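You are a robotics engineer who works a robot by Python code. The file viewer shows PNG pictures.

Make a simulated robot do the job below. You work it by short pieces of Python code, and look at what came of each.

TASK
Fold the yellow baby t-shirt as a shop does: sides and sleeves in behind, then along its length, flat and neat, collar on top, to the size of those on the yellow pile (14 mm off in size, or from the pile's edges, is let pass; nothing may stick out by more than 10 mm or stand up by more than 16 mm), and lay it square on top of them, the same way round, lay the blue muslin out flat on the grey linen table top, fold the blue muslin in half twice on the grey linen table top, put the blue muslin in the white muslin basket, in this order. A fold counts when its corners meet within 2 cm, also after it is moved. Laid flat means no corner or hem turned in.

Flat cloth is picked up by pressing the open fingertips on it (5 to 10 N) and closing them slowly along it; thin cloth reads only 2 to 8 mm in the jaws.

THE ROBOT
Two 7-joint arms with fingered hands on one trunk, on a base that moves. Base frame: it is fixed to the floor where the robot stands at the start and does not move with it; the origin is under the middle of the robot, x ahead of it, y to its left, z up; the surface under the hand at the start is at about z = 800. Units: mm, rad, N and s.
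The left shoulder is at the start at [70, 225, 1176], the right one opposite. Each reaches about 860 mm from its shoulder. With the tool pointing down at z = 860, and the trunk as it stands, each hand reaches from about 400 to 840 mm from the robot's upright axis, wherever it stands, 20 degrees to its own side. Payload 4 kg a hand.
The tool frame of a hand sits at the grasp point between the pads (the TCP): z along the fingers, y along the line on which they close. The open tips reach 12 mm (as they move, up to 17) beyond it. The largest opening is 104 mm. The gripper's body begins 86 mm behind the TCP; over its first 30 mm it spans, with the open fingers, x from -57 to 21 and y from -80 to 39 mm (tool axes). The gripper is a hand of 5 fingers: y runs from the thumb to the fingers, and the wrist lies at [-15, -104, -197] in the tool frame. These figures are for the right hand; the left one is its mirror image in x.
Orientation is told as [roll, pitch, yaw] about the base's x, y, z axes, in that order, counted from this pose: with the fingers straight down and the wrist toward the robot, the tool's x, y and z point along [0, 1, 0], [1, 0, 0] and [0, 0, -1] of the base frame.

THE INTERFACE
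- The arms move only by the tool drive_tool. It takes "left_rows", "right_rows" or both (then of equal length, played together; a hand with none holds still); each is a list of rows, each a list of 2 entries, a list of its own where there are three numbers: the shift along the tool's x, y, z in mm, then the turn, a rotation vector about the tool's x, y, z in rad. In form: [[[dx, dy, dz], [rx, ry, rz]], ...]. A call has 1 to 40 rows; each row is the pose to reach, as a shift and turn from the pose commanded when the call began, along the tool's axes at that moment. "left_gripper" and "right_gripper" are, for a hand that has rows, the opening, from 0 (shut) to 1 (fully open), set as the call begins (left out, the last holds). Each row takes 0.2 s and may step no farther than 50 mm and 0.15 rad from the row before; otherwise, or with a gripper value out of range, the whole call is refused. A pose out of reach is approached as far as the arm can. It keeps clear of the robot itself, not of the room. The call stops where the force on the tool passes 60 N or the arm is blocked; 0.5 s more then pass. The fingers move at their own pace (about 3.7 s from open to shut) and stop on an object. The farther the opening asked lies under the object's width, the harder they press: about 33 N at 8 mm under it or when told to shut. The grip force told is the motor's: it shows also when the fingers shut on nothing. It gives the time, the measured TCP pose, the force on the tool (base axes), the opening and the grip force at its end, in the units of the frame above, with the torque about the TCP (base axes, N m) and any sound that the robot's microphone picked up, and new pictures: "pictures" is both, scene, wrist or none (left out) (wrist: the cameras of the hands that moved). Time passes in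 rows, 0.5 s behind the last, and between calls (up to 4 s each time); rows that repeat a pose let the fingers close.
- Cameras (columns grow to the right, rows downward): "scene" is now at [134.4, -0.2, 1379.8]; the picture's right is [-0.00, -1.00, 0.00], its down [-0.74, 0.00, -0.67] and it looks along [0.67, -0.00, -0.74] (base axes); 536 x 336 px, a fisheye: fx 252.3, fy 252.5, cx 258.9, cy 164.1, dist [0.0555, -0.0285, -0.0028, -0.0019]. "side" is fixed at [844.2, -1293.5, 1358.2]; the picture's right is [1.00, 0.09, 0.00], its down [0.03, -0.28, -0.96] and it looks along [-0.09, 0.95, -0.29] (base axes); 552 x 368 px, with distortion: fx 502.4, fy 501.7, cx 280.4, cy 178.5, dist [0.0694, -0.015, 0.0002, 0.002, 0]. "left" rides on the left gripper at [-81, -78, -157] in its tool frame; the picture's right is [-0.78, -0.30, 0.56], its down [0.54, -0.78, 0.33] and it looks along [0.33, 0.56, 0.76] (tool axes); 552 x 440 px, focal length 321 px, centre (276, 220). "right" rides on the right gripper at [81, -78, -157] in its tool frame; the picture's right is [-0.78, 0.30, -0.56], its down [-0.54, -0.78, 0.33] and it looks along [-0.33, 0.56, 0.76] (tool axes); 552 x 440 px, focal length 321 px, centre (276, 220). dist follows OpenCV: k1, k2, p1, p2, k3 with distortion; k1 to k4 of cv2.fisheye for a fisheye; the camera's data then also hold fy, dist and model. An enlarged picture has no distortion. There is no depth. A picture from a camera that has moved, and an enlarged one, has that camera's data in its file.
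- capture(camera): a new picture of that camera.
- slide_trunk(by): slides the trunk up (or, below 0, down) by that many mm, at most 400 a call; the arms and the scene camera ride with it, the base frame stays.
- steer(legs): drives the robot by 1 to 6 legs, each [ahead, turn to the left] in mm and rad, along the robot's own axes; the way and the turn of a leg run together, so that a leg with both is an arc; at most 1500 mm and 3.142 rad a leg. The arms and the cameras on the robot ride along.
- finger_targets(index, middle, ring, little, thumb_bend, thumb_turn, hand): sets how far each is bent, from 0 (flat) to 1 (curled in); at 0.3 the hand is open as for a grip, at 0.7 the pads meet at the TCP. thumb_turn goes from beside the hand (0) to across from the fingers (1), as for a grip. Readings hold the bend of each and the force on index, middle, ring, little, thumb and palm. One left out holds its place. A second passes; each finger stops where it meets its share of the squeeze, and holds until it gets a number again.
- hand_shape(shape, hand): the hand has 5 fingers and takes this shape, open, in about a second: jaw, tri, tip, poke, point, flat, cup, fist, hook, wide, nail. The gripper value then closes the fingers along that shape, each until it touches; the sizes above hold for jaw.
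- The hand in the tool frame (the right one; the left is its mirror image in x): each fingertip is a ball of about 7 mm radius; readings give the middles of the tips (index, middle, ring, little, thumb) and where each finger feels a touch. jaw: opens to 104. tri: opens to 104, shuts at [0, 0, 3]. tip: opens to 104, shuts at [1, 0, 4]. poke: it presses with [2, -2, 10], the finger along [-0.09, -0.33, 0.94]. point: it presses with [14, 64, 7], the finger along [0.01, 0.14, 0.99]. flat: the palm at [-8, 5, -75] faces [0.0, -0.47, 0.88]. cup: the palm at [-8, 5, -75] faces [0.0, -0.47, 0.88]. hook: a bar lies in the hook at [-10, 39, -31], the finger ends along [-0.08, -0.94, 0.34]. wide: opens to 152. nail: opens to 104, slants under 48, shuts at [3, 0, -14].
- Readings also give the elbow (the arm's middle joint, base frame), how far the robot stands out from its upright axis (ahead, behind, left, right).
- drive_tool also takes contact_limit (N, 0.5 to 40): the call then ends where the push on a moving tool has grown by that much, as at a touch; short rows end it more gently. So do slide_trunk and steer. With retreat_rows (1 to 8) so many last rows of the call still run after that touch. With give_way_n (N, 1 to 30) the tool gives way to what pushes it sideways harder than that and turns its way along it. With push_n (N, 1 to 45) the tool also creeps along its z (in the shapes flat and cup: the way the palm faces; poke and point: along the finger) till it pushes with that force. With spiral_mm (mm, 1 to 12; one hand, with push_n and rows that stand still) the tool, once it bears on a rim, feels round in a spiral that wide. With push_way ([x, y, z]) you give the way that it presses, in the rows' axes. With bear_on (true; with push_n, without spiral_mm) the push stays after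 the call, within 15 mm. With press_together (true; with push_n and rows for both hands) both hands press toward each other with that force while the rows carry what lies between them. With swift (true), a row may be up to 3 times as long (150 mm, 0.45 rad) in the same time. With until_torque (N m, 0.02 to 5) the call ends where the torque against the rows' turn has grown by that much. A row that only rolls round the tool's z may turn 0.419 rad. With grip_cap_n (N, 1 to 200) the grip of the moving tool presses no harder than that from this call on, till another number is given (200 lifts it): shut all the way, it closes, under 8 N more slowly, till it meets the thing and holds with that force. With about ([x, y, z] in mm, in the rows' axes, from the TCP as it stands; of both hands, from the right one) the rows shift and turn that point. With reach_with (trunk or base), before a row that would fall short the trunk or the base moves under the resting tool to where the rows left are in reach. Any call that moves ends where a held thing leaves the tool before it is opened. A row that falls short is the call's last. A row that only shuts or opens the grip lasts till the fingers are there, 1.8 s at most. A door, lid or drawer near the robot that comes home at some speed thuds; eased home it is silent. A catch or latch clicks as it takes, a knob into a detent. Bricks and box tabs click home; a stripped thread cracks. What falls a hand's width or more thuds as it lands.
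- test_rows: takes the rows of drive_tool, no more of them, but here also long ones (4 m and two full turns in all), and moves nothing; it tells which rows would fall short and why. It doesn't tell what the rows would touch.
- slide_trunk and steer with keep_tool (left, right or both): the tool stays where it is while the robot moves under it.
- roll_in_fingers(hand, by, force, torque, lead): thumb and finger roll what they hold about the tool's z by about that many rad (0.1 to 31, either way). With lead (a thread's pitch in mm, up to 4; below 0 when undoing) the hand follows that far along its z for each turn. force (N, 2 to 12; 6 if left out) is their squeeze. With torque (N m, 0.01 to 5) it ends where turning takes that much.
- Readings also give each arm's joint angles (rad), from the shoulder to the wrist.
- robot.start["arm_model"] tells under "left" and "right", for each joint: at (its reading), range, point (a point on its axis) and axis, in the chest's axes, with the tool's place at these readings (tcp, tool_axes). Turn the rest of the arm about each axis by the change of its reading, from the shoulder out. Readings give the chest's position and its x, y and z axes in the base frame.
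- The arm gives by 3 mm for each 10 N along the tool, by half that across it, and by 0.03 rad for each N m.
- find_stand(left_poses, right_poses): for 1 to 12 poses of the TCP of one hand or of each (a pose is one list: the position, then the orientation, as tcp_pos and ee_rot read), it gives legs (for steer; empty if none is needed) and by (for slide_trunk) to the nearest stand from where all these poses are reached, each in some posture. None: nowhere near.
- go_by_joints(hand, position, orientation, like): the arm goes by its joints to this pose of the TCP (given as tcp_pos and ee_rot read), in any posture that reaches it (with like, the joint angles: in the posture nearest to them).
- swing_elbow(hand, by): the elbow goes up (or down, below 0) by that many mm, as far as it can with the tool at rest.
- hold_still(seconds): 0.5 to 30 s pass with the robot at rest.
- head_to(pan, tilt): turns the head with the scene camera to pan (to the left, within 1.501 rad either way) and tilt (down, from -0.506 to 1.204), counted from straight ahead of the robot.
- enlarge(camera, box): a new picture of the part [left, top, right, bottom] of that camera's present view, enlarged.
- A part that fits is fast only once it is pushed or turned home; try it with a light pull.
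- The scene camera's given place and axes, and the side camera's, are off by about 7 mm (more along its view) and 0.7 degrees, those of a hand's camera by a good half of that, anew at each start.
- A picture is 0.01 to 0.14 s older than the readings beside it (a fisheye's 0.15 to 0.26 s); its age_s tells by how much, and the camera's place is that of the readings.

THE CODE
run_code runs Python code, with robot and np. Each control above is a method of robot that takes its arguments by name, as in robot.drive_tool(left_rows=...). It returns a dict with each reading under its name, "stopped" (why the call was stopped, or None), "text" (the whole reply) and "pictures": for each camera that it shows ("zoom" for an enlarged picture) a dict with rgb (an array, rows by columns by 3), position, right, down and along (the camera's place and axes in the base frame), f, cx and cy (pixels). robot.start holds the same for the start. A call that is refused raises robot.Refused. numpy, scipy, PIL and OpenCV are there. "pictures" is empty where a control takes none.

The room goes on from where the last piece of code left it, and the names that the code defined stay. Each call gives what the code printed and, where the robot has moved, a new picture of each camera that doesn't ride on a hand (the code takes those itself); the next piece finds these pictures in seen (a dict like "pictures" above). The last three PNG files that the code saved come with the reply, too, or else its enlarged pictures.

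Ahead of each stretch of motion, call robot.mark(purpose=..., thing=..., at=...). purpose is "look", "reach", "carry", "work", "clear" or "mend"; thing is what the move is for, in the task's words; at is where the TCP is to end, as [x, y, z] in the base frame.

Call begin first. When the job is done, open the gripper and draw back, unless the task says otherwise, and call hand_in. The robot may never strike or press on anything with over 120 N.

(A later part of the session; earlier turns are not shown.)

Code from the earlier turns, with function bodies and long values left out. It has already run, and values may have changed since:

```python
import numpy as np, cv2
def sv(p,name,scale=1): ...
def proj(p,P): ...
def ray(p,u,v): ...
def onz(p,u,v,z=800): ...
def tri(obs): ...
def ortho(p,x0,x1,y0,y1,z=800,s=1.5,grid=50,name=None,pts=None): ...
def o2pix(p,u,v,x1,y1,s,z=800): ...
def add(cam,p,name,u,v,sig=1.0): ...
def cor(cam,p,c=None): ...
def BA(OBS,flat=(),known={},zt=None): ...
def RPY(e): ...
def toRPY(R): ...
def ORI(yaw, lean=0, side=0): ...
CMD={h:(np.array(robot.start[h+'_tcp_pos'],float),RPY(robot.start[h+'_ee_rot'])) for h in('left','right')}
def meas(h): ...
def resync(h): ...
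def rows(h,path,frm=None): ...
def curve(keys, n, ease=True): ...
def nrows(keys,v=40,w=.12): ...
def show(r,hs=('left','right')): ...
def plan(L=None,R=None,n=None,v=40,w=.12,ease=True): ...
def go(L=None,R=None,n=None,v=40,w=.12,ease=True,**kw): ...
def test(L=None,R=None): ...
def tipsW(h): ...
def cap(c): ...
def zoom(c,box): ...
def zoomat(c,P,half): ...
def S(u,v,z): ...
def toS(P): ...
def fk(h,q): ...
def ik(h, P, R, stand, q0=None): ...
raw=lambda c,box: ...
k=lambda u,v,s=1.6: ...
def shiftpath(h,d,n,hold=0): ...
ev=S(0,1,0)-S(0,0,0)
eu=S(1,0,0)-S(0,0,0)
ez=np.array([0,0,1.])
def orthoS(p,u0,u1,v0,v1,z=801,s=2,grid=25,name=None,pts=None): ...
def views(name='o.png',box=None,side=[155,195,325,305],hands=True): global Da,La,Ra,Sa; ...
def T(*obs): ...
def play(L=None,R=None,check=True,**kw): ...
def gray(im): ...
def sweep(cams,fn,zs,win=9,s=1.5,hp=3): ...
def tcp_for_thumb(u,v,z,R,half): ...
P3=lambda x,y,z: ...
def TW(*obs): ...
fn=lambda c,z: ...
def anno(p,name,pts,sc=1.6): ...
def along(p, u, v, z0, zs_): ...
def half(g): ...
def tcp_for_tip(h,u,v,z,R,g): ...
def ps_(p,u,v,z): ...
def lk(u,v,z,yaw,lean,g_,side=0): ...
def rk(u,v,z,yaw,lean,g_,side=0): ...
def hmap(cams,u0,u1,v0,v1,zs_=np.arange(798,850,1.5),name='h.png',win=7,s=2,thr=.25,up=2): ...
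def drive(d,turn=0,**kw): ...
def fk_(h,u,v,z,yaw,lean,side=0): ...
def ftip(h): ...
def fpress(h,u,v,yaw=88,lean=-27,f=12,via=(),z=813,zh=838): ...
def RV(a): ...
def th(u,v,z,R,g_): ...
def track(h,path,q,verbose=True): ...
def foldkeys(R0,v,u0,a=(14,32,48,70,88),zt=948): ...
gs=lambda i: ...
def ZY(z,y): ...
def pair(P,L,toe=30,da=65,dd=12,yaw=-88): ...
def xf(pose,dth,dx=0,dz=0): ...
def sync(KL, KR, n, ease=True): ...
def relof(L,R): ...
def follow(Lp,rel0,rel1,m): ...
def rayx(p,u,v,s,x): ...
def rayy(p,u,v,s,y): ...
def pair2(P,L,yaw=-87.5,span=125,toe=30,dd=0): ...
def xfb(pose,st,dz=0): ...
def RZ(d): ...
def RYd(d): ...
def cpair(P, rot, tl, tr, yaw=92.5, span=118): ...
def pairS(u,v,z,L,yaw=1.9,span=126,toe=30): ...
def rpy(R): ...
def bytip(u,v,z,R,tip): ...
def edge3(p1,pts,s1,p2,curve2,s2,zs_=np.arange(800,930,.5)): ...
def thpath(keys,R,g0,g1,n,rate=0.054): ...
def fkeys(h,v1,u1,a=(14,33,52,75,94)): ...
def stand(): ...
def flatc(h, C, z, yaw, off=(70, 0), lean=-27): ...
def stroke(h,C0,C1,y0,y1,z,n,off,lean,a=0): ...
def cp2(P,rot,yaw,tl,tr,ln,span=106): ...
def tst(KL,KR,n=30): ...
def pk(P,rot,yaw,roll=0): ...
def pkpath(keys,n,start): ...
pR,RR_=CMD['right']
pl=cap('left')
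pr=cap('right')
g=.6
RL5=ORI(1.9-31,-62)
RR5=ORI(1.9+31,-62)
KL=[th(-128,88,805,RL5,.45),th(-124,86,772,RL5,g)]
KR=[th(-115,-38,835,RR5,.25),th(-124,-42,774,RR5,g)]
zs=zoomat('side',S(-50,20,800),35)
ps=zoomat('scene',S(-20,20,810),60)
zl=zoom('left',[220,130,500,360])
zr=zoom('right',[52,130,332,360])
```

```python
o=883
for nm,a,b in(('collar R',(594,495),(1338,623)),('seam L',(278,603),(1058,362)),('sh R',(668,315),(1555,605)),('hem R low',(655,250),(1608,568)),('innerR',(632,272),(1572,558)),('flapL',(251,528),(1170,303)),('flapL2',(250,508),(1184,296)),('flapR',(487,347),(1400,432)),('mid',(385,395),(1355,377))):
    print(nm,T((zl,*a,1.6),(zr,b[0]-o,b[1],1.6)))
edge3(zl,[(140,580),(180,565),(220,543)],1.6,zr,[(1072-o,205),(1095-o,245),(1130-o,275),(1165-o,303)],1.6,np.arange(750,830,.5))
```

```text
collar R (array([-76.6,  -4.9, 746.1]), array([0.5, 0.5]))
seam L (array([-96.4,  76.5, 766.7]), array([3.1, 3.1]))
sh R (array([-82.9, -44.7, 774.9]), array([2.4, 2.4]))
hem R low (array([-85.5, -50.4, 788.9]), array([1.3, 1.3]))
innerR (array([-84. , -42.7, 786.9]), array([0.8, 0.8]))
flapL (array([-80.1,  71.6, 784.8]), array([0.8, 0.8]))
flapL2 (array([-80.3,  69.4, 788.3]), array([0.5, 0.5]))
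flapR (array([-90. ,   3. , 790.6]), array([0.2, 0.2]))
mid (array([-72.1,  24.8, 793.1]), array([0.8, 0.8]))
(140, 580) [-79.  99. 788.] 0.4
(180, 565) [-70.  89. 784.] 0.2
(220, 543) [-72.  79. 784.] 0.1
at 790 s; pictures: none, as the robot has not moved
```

```python
PR=thpath([(-124,-42,774),(-100,-24,772),(-80,-11,773)],RR5,.6,.6,5)
r=play(R=PR)
PR=thpath([(-80,-11,773),(-84,-11,790),(-83,-12,808),(-74,-13,826),(-62,-15,842)],RR5,.6,.33,10,rate=.04)
r=play(R=PR,rg=.33)
zs=zoomat('side',S(-50,20,820),38); sv(zs,'c.png',1.6)
pl=cap('left'); zr=zoom('right',[52,170,332,400]); sv(pl,'a.png',1.6); sv(zr,'b.png',1.6)
t=tipsW('right'); print(np.c_[toS(t),t[:,2]].round(0))
```

```text
t 791.6 stopped None
  right [390.3, -108.1, 808.5] [-0.   -1.08  0.57] F [0.4, -1.0, -1.1] w 62.6 g 0.0 ff [0.1, 0.0, 0.0, 0.0, 0.0, 0.1]
t 794.6 stopped None
  right [403.2, -114.6, 865.5] [-0.   -1.08  0.57] F [-0.8, -1.5, -0.7] w 32.2 g 0.0 ff [0.0, 0.0, 0.0, 0.1, 0.0, 0.1]
[[-44.   3. 885.]
 [-35. -12. 885.]
 [-30. -27. 888.]
 [-29. -45. 895.]
 [-61. -15. 842.]]
at 797 s; pictures: scene, side, c.png, a.png, b.png
```

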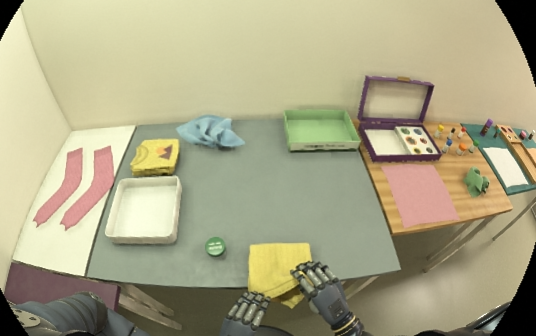

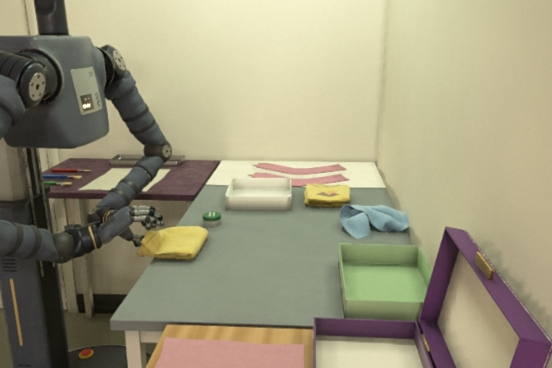

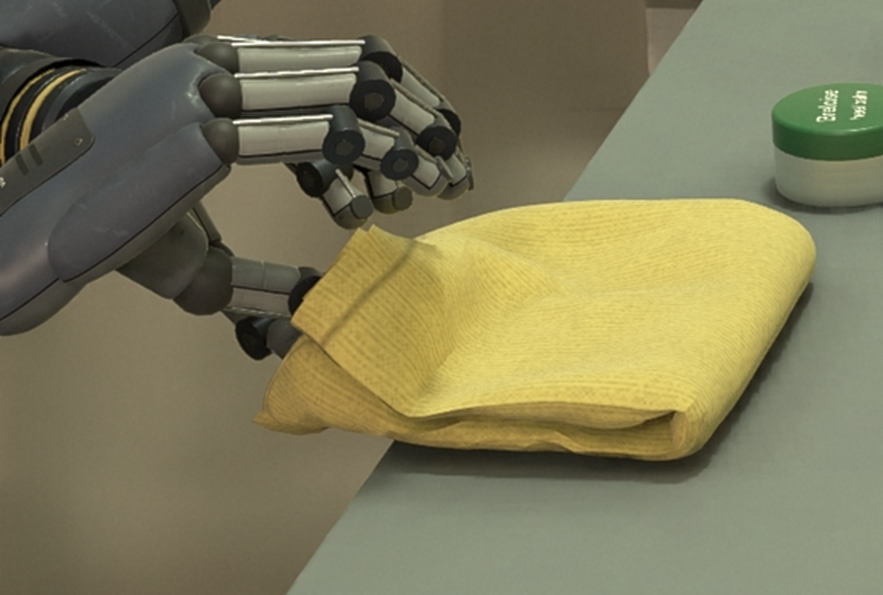

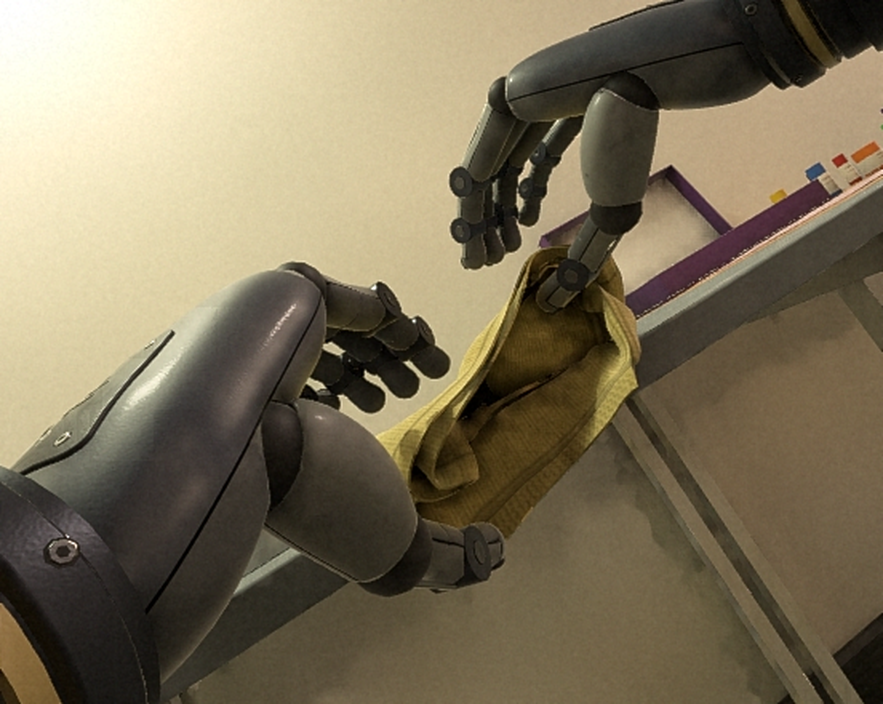

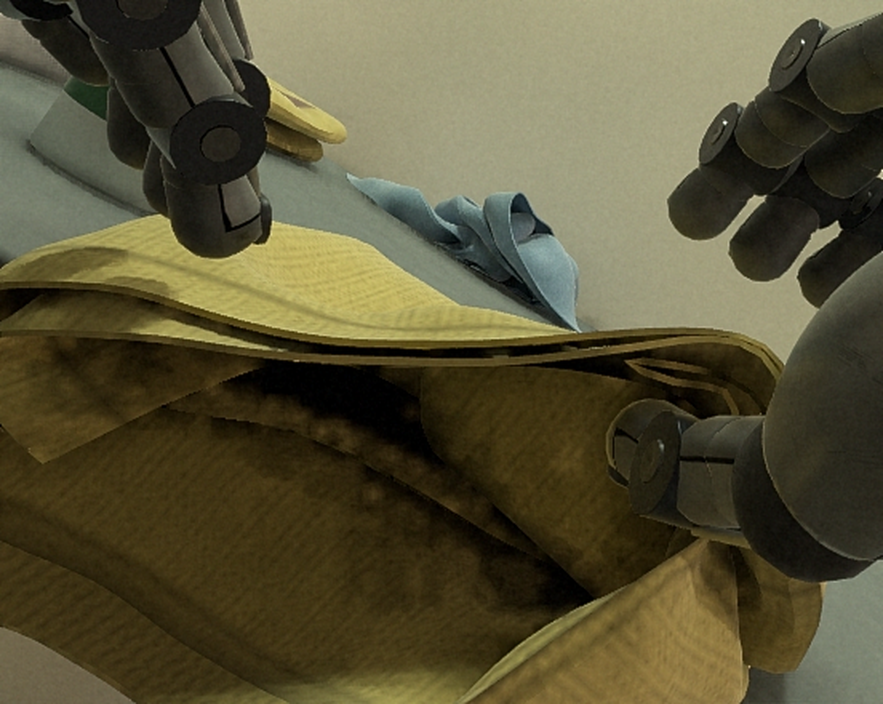

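```python
zl=zoom('left',[230,200,400,350]); zr=zoom('right',[0,210,200,370]); sv(np.hstack([zl['rgb'],zr['rgb']]),'a.png',1.7)
```

```text
at 797 s; pictures: a.png
```

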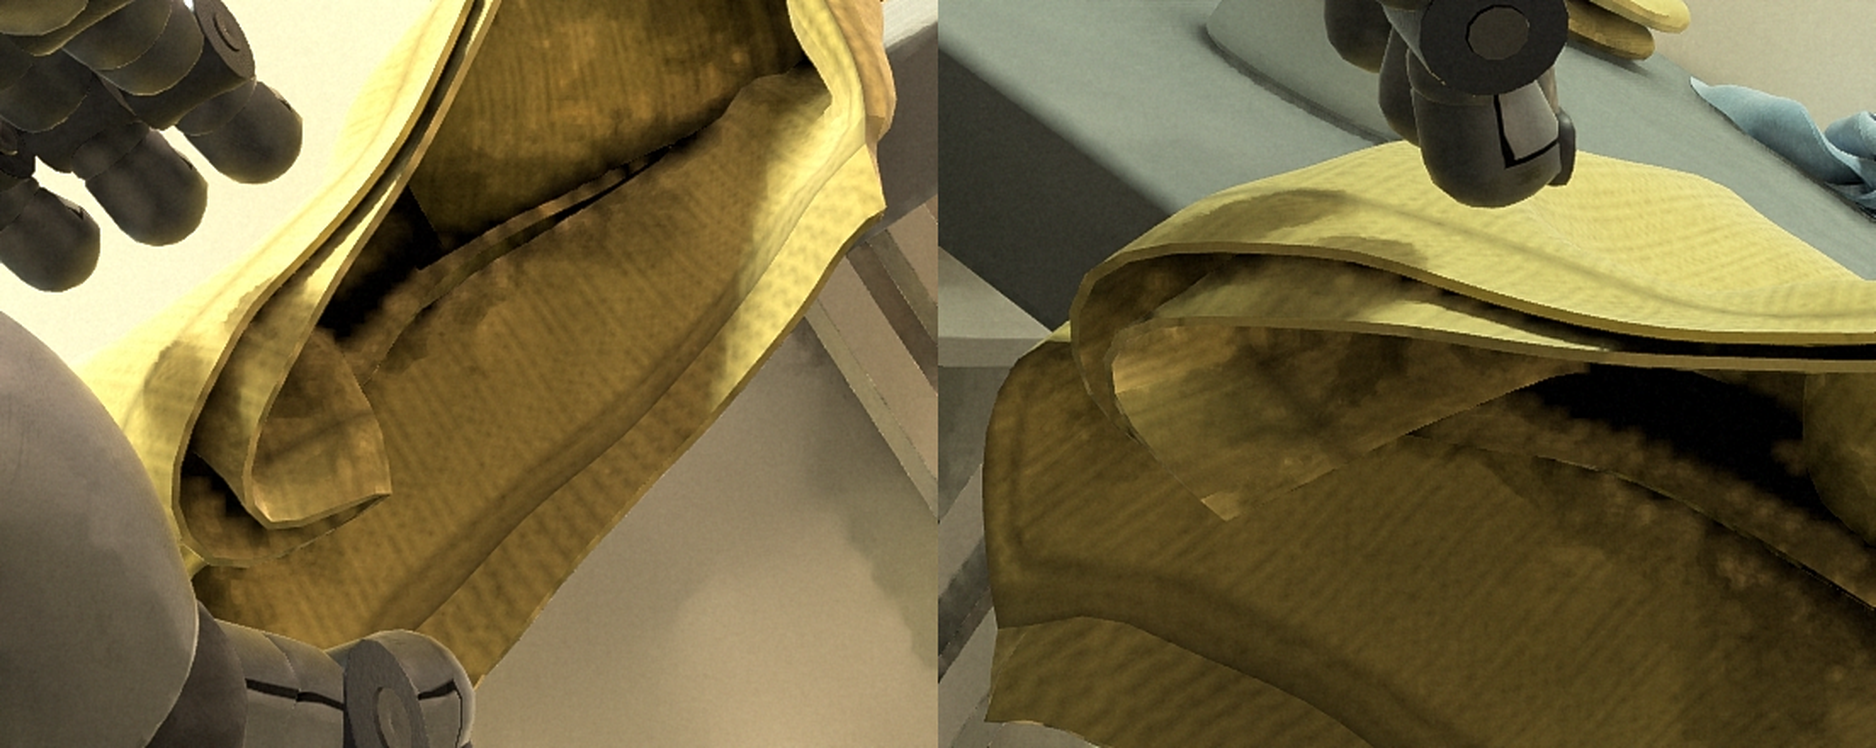

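```python
r=play(R=shiftpath('right',-9*eu+3*ez+4*ev,3,1))
pl=cap('left'); zr=zoom('right',[130,220,330,380]); zl=zoom('left',[280,120,430,260]); sv(np.hstack([zl['rgb'],zr['rgb']]),'a.png',1.7)
zs=zoomat('side',S(-50,20,820),38); sv(zs,'c.png',1.6)
```

```text
t 797.6 stopped None
  right [393.6, -111.0, 868.0] [-0.   -1.08  0.57] F [-0.7, -0.7, -0.1] w 32.2 g 0.0 ff [0.1, 0.0, 0.1, 0.0, 0.0, 0.1]
at 798 s; pictures: scene, side, a.png, c.png
```

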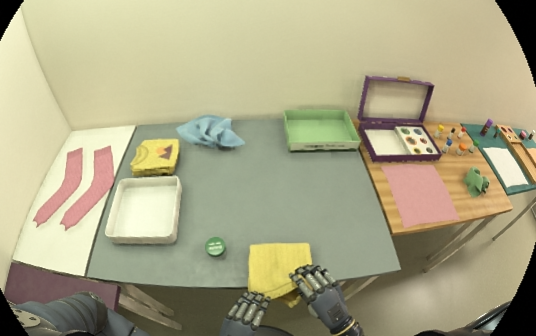

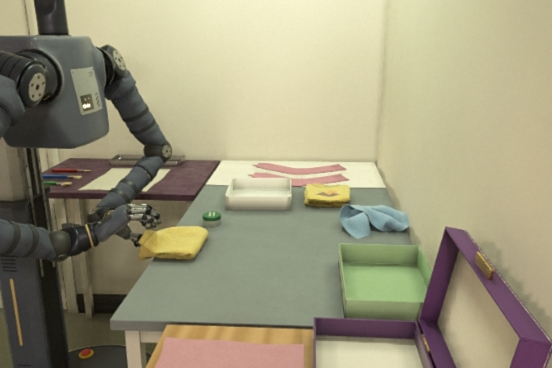

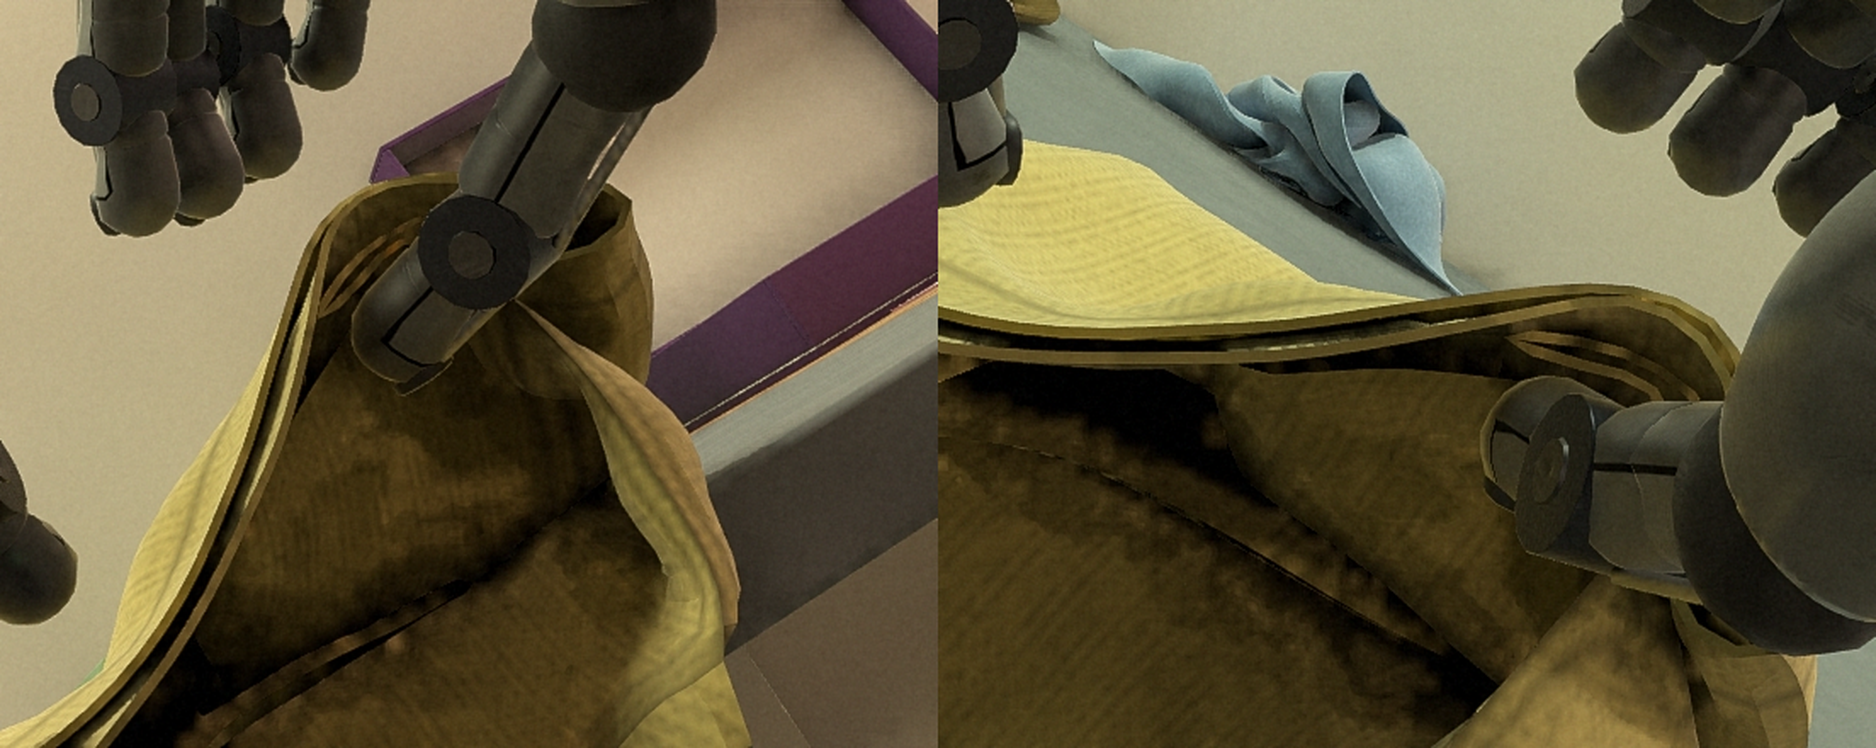

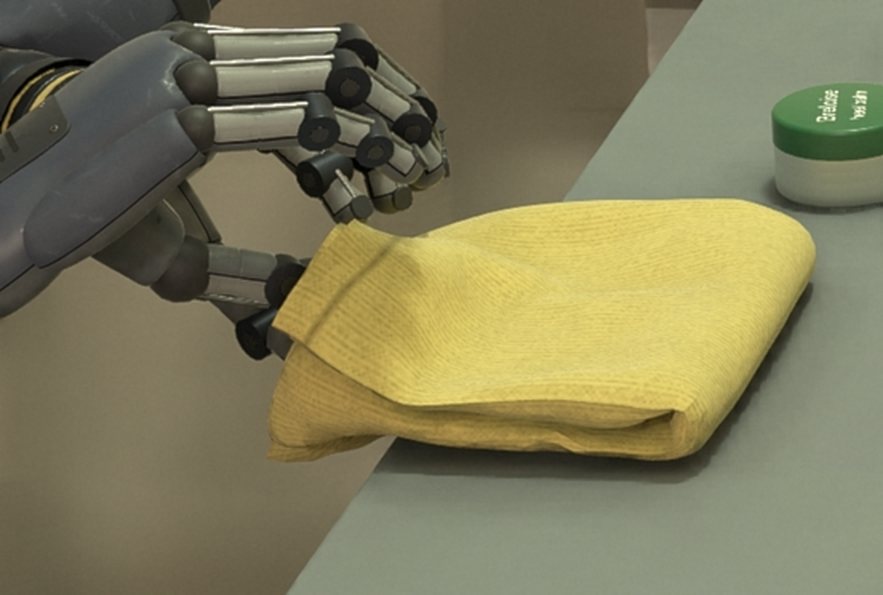

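```python
zl=zoom('left',[230,200,400,350]); zr=zoom('right',[0,210,200,370]); sv(np.hstack([zl['rgb'],zr['rgb']]),'a.png',1.7)
```

```text
at 798 s; pictures: a.png
```

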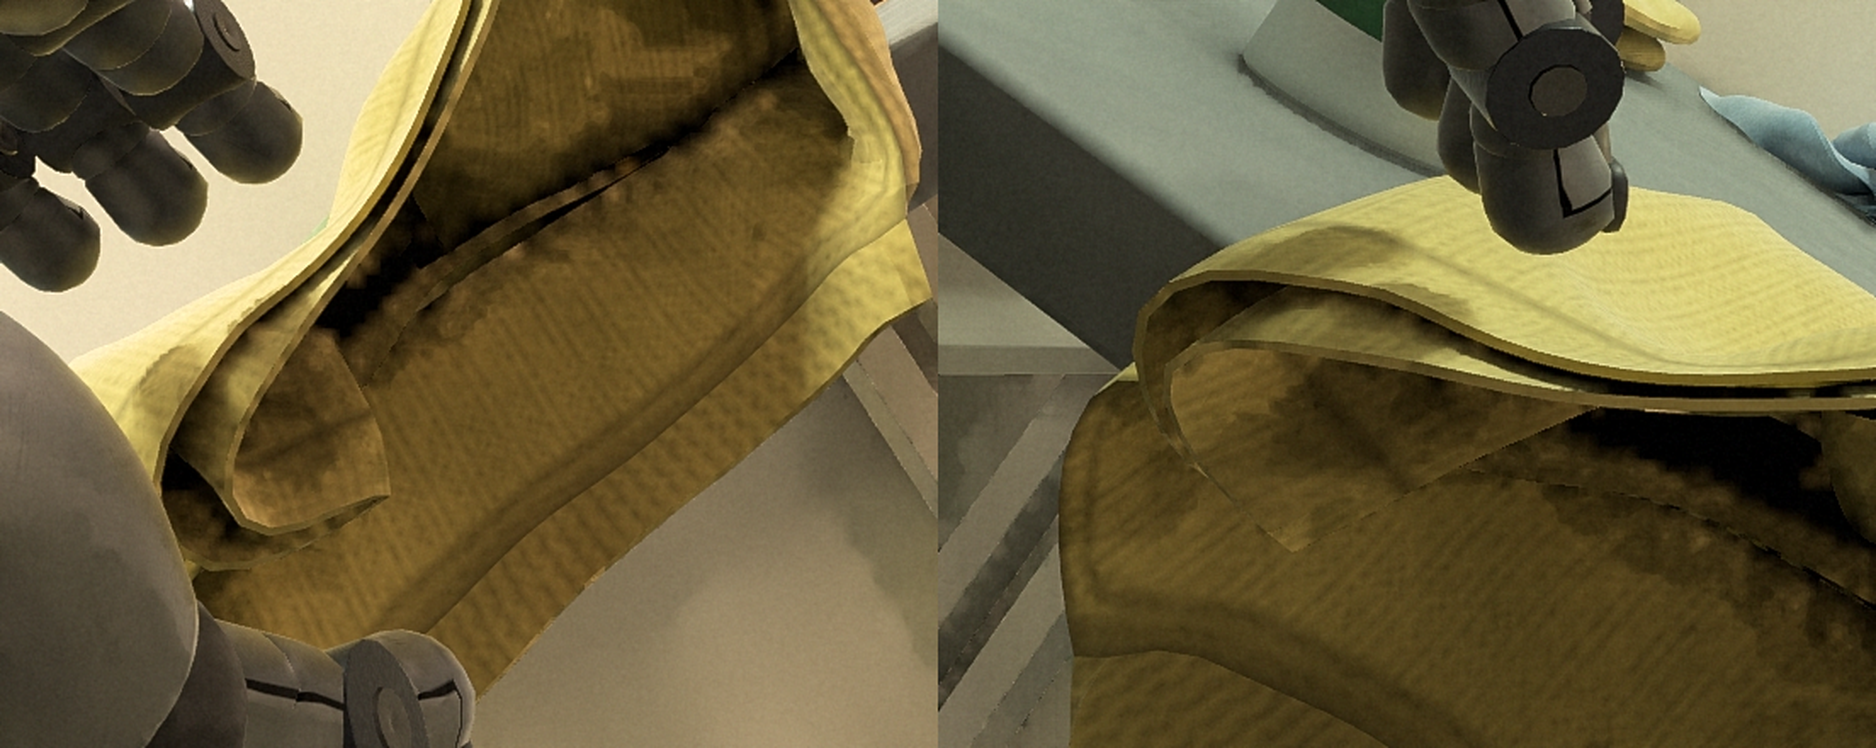

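```python
o=938
print('flap corner',T((zl,388,496,1.7),(zr,1293-o,551,1.7)))
edge3(zl,[(368,378),(410,320),(460,275),(520,240),(580,200)],1.7,zr,[(1420-o,470),(1470-o,470),(1560-o,480),(1650-o,497),(1740-o,535),(1870-o,605)],1.7,np.arange(770,850,.5))
print('hem body'); edge3(zl,[(250,410),(310,320),(370,240),(430,140)],1.7,zr,[(1200-o,350),(1280-o,343),(1400-o,360),(1520-o,385),(1620-o,405),(1750-o,408),(1875-o,403)],1.7,np.arange(770,880,.5))
print('flap lower'); edge3(zl,[(200,563),(260,560),(320,540)],1.7,zr,[(1140-o,370),(1165-o,430),(1200-o,475),(1250-o,520),(1293-o,551)],1.7,np.arange(770,880,.5))
```

```text
flap corner (array([-82.3,  70.4, 785.9]), array([0.4, 0.4]))
(368, 378) [-42.  58. 799.] 0.6
(410, 320) [-44.  47. 804.] 3.0
(460, 275) [-47.  36. 806.] 0.8
(520, 240) [-40.  22. 805.] 1.9
(580, 200) [-46.  11. 806.] 24.2
hem body
(250, 410) [ 57.  69. 802.] 0.9
(310, 320) [ 26.  51. 812.] 7.3
(370, 240) [-77.  52. 818.] 3.2
(430, 140) [-95.  41. 824.] 1.8
flap lower
(200, 563) [-85.  97. 792.] 0.7
(260, 560) [-85.  90. 788.] 5.3
(320, 540) [-81.  81. 786.] 1.8
at 798 s; pictures: none, as the robot has not moved
```

```python
robot.mark(purpose='mend',thing='yellow baby t-shirt left hem corner',at=S(-55,75,865).tolist())
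PL=thpath([(-124,86,772),(-100,88,770),(-77,79,772)],RL5,.6,.6,5); r=play(L=PL)
PL=thpath([(-77,79,772),(-79,79,788),(-78,79,806),(-72,79,824),(-64,78,840)],RL5,.6,.33,10,rate=.04); r=play(L=PL,lg=.33)
zl=zoom('left',[220,200,420,360]); zr=zoom('right',[0,140,200,320]); sv(np.hstack([zl['rgb'],zr['rgb']]),'a.png',1.7)
zs=zoomat('side',S(-50,20,820),38); sv(zs,'c.png',1.6)
```

```text
t 799.1 stopped None
  left [391.9, -33.3, 807.1] [-0.   -1.08 -0.5 ] F [-1.6, -0.4, 2.6] w 61.9 g 0.0 ff [0.0, 0.1, 0.0, 0.0, 0.0, 0.0]
t 801.5 stopped None
  left [399.0, -31.0, 862.7] [-0.   -1.08 -0.5 ] F [-1.9, -1.2, 0.7] w 35.0 g 0.1 ff [0.0, 0.1, 0.0, 0.1, 0.0, 0.1]
at 802 s; pictures: scene, side, a.png, c.png
```

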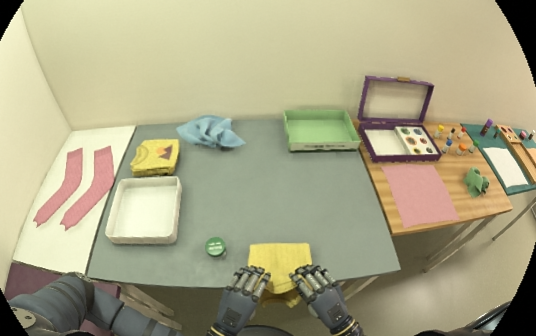

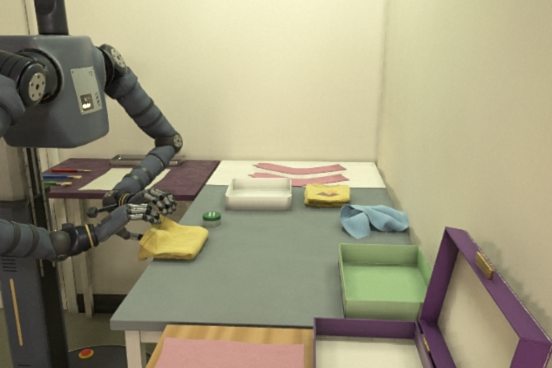

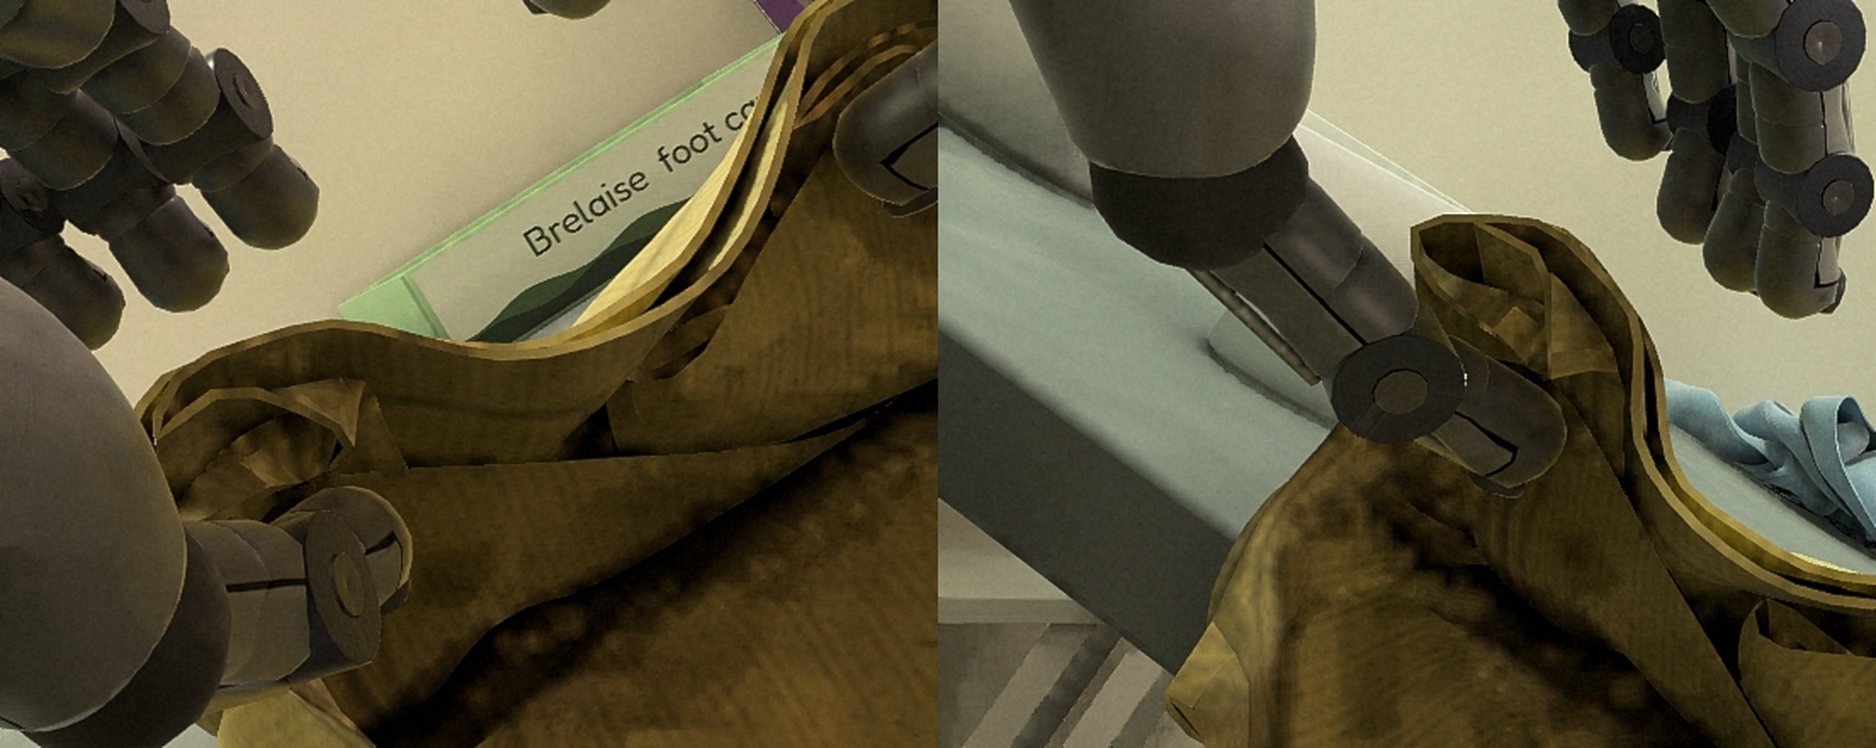

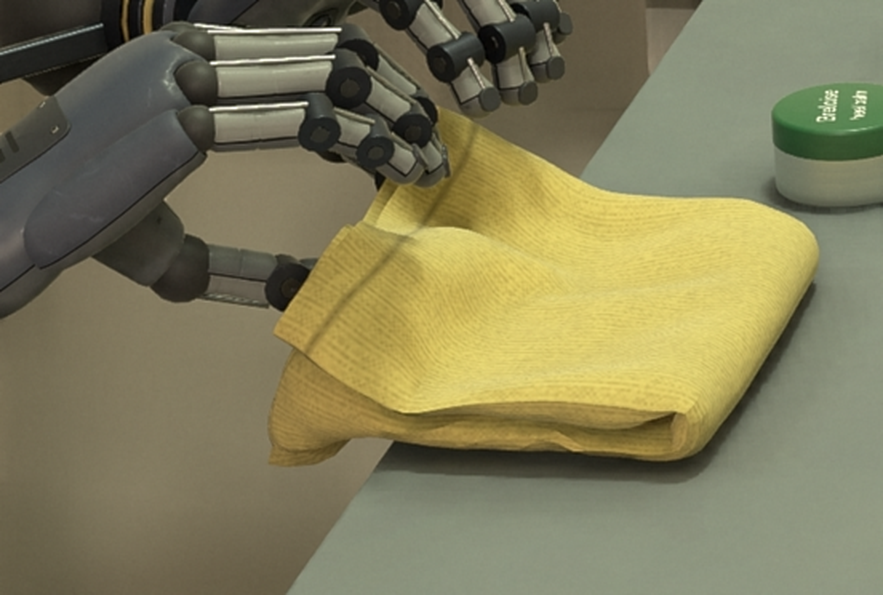

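```python
RR6=ORI(1.9+42,-62); g=.4
KR=[th(-82,-13,815,RR5,.35),th(-104,-18,792,RR5,g),th(-112,-10,780,RR6,g)]
robot.mark(purpose='mend',thing='yellow baby t-shirt hem',at=KR[-1][0].tolist())
r=go(R=KR,n=8,rg=g)
zl=zoom('left',[260,220,520,430]); zr=zoom('right',[60,130,320,340]); sv(np.hstack([zl['rgb'],zr['rgb']]),'a.png',1.7)
zs=zoomat('side',S(-50,20,820),38); sv(zs,'c.png',1.6)
```

```text
t 803.8 stopped None
  right [353.1, -109.7, 805.7] [ 0.   -1.08  0.76] F [0.1, -1.5, -0.6] w 40.2 g 0.0 ff [0.0, 0.0, 0.0, 0.0, 0.0, 0.0]
at 804 s; pictures: scene, side, a.png, c.png
```

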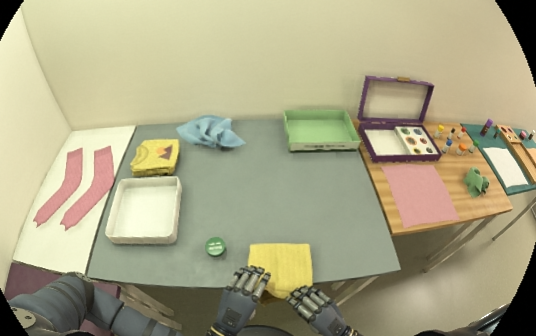

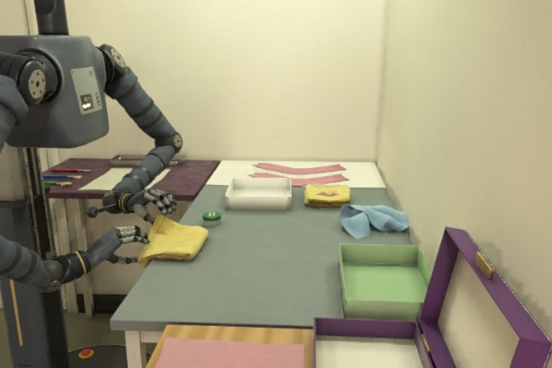

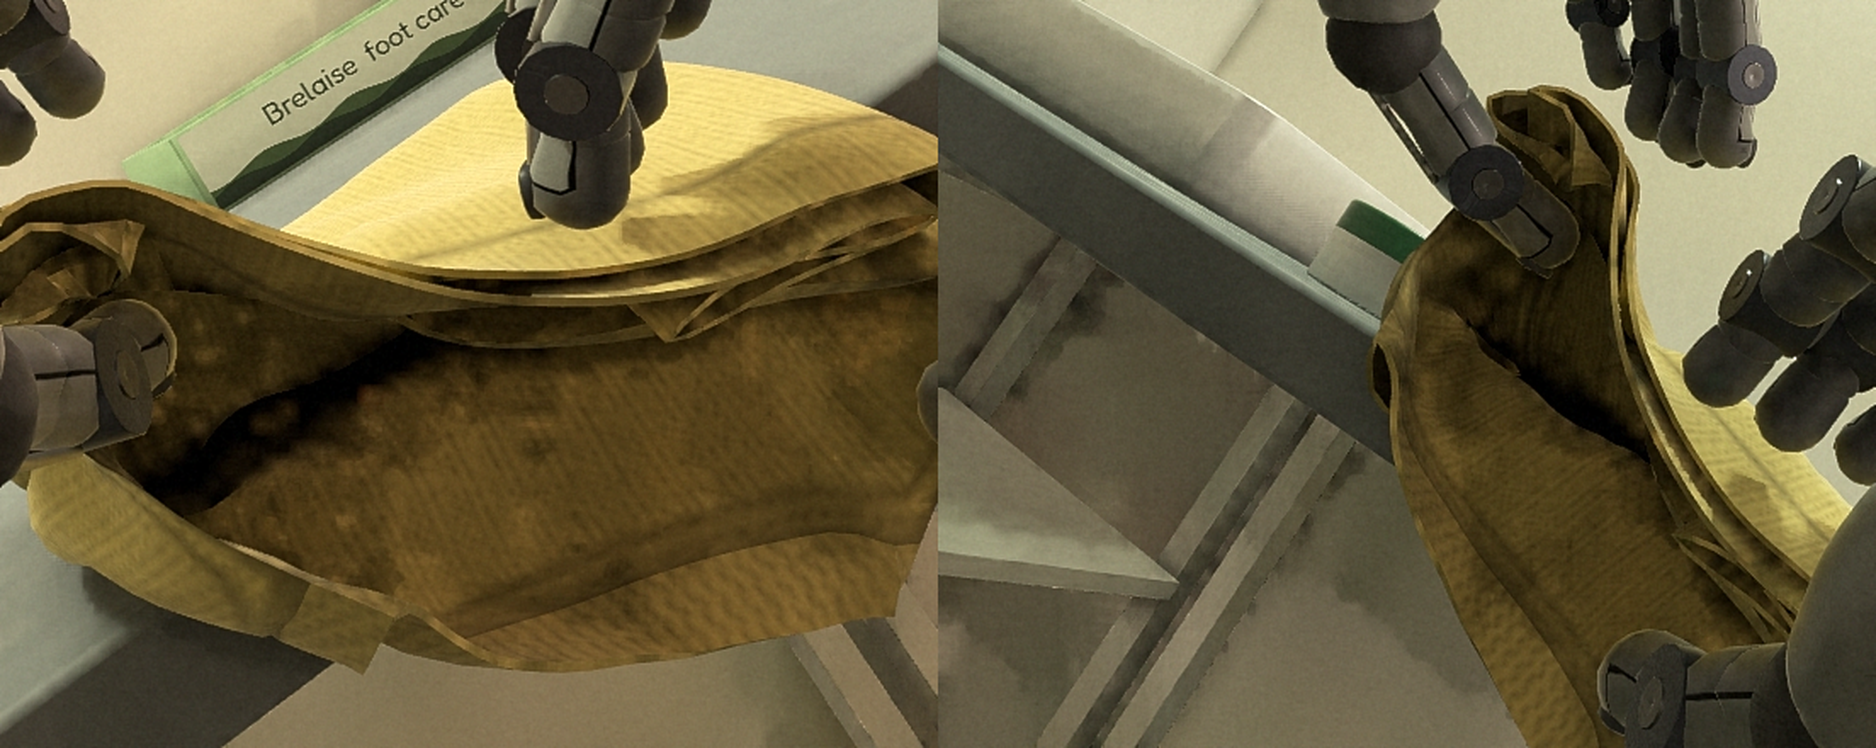

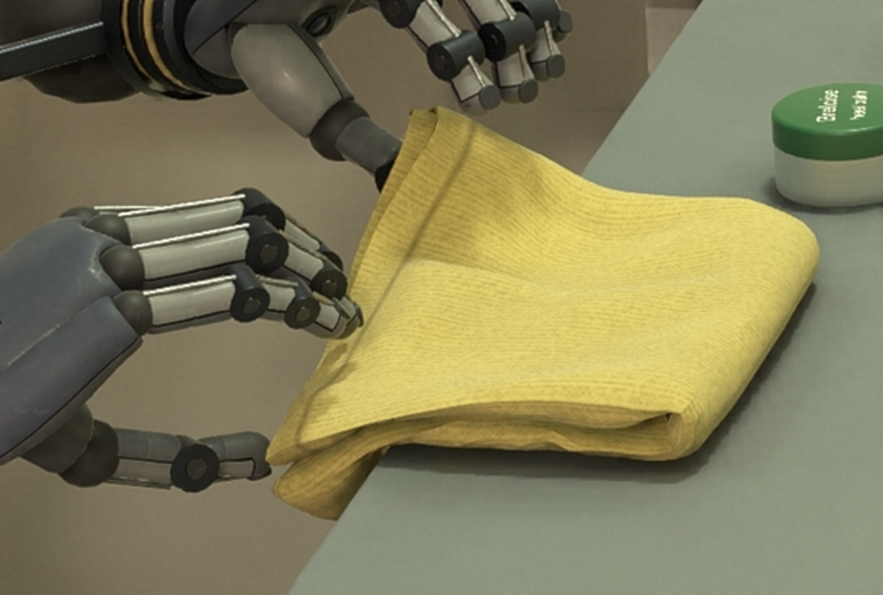

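```python
o=938
print('flap corner',T((zl,668,340,1.7),(zr,1676-o,535,1.7)))
print('sleeve');edge3(zl,[(420,328),(480,345),(560,345),(630,335)],1.7,zr,[(1645-o,400),(1648-o,460),(1655-o,510),(1690-o,570),(1740-o,615)],1.7,np.arange(780,850,.5))
print('hem body'); edge3(zl,[(300,250),(400,285),(500,302),(600,302),(700,285)],1.7,zr,[(1615-o,200),(1612-o,280),(1630-o,370),(1665-o,450),(1700-o,520),(1770-o,600)],1.7,np.arange(780,880,.5))
print('collar'); edge3(zl,[(420,630),(500,665),(600,668),(750,648)],1.7,zr,[(1395-o,420),(1405-o,520),(1440-o,610),(1510-o,720)],1.7,np.arange(740,850,.5))
```

```text
flap corner (array([-83. ,   7.3, 798.1]), array([0.9, 0.9]))
sleeve
(420, 328) [-60.  33. 814.] 0.4
(480, 345) [-63.  27. 806.] 0.8
(560, 345) [-73.  19. 802.] 0.3
(630, 335) [-85.  13. 802.] 0.4
hem body
(300, 250) [-83.  49. 839.] 0.6
(400, 285) [-81.  38. 826.] 0.7
(500, 302) [-77.  25. 814.] 0.4
(600, 302) [-74.   9. 804.] 0.5
(700, 285) [-91.   2. 804.] 0.5
collar
(420, 630) [-91.  66. 790.] 3.7
(500, 665) [-89.  58. 778.] 0.7
(600, 668) [-96.  49. 774.] 0.3
(750, 648) [-92.  28. 762.] 0.2
at 804 s; pictures: none, as the robot has not moved
```

```python
g=.4
PR=thpath([(-112,-10,780),(-94,12,785),(-79,24,792),(-77,25,806),(-76,25,822)],RR6,g,g,10); r=play(R=PR)
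zl=zoom('left',[260,200,480,380]); zr=zoom('right',[130,190,330,360]); sv(np.hstack([zl['rgb'],zr['rgb']]),'a.png',1.7)
zs=zoomat('side',S(-50,20,820),38); sv(zs,'c.png',1.6)
```

```text
t 806.1 stopped None
  right [387.7, -73.2, 848.2] [ 0.   -1.08  0.76] F [-0.7, -1.2, -2.2] w 40.2 g 0.0 ff [0.1, 0.0, 0.0, 0.0, 0.1, 0.0]
at 806 s; pictures: scene, side, a.png, c.png
```

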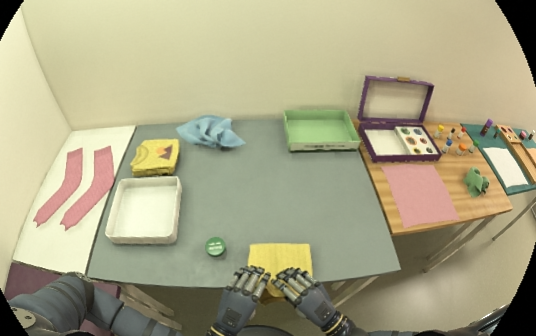

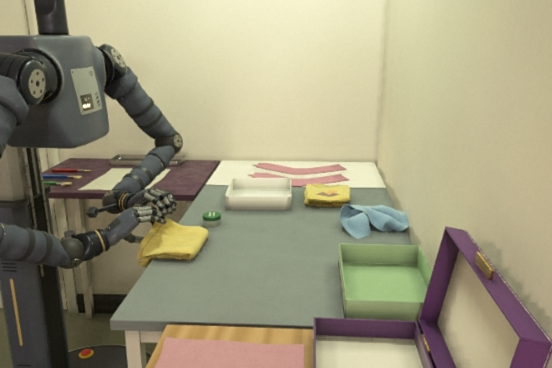

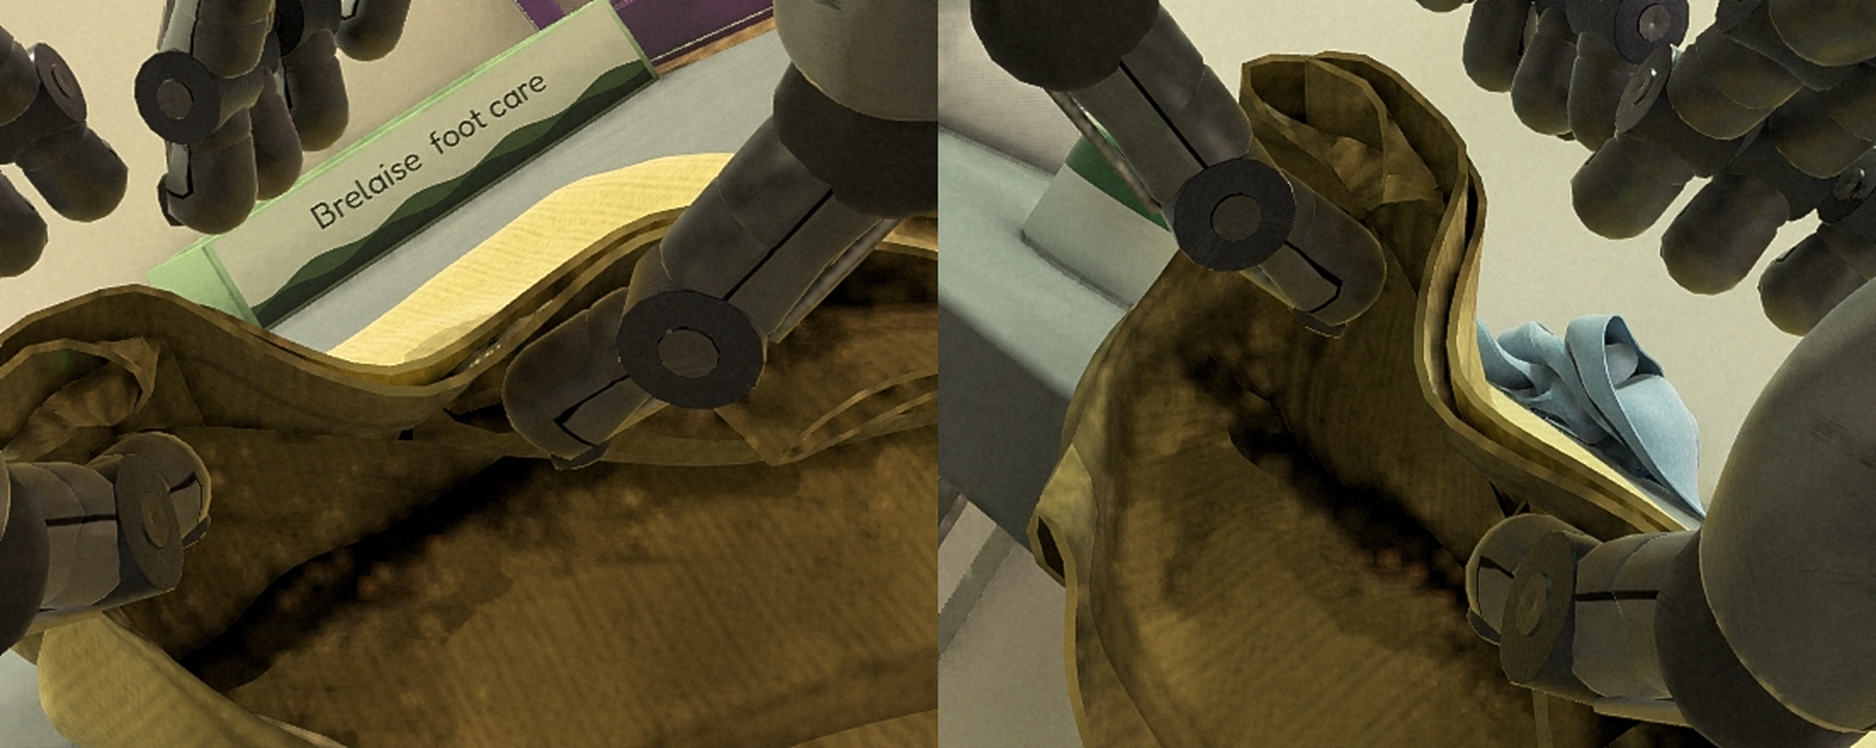

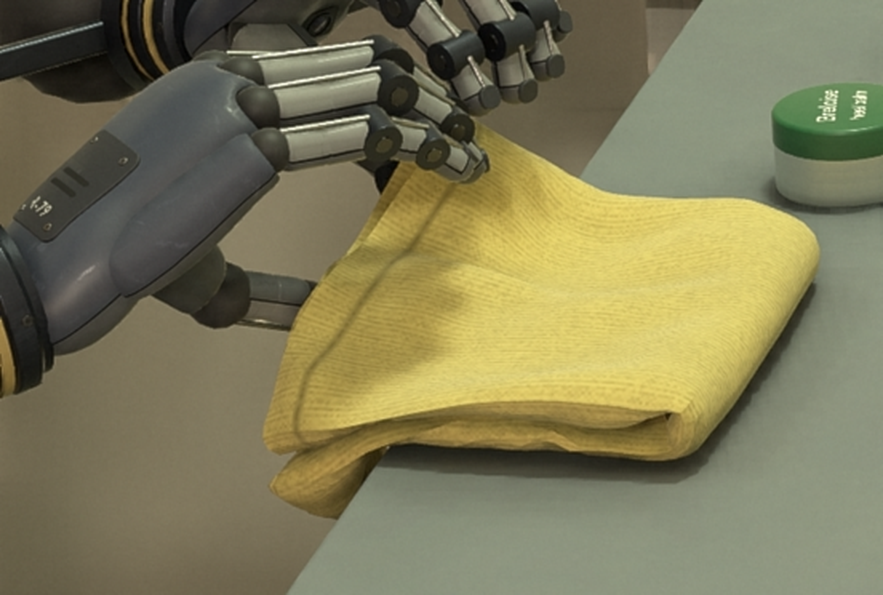

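```python
PR=thpath([(-76,25,822),(-70,24,829),(-62,23,834)],RR6,.4,.03,9); r=play(R=PR+[PR[-1]]*2,rg=0,grip_cap_n=14)
zl=zoom('left',[260,200,480,380]); zr=zoom('right',[130,190,330,360]); sv(np.hstack([zl['rgb'],zr['rgb']]),'a.png',1.7)
```

```text
t 808.7 stopped None
  right [395.2, -80.7, 842.9] [ 0.   -1.08  0.76] F [0.3, -1.3, -1.6] w 0.0 g 13.8 ff [0.1, 0.0, 0.1, 0.0, 0.0, 0.1]
at 809 s; pictures: scene, side, a.png
```

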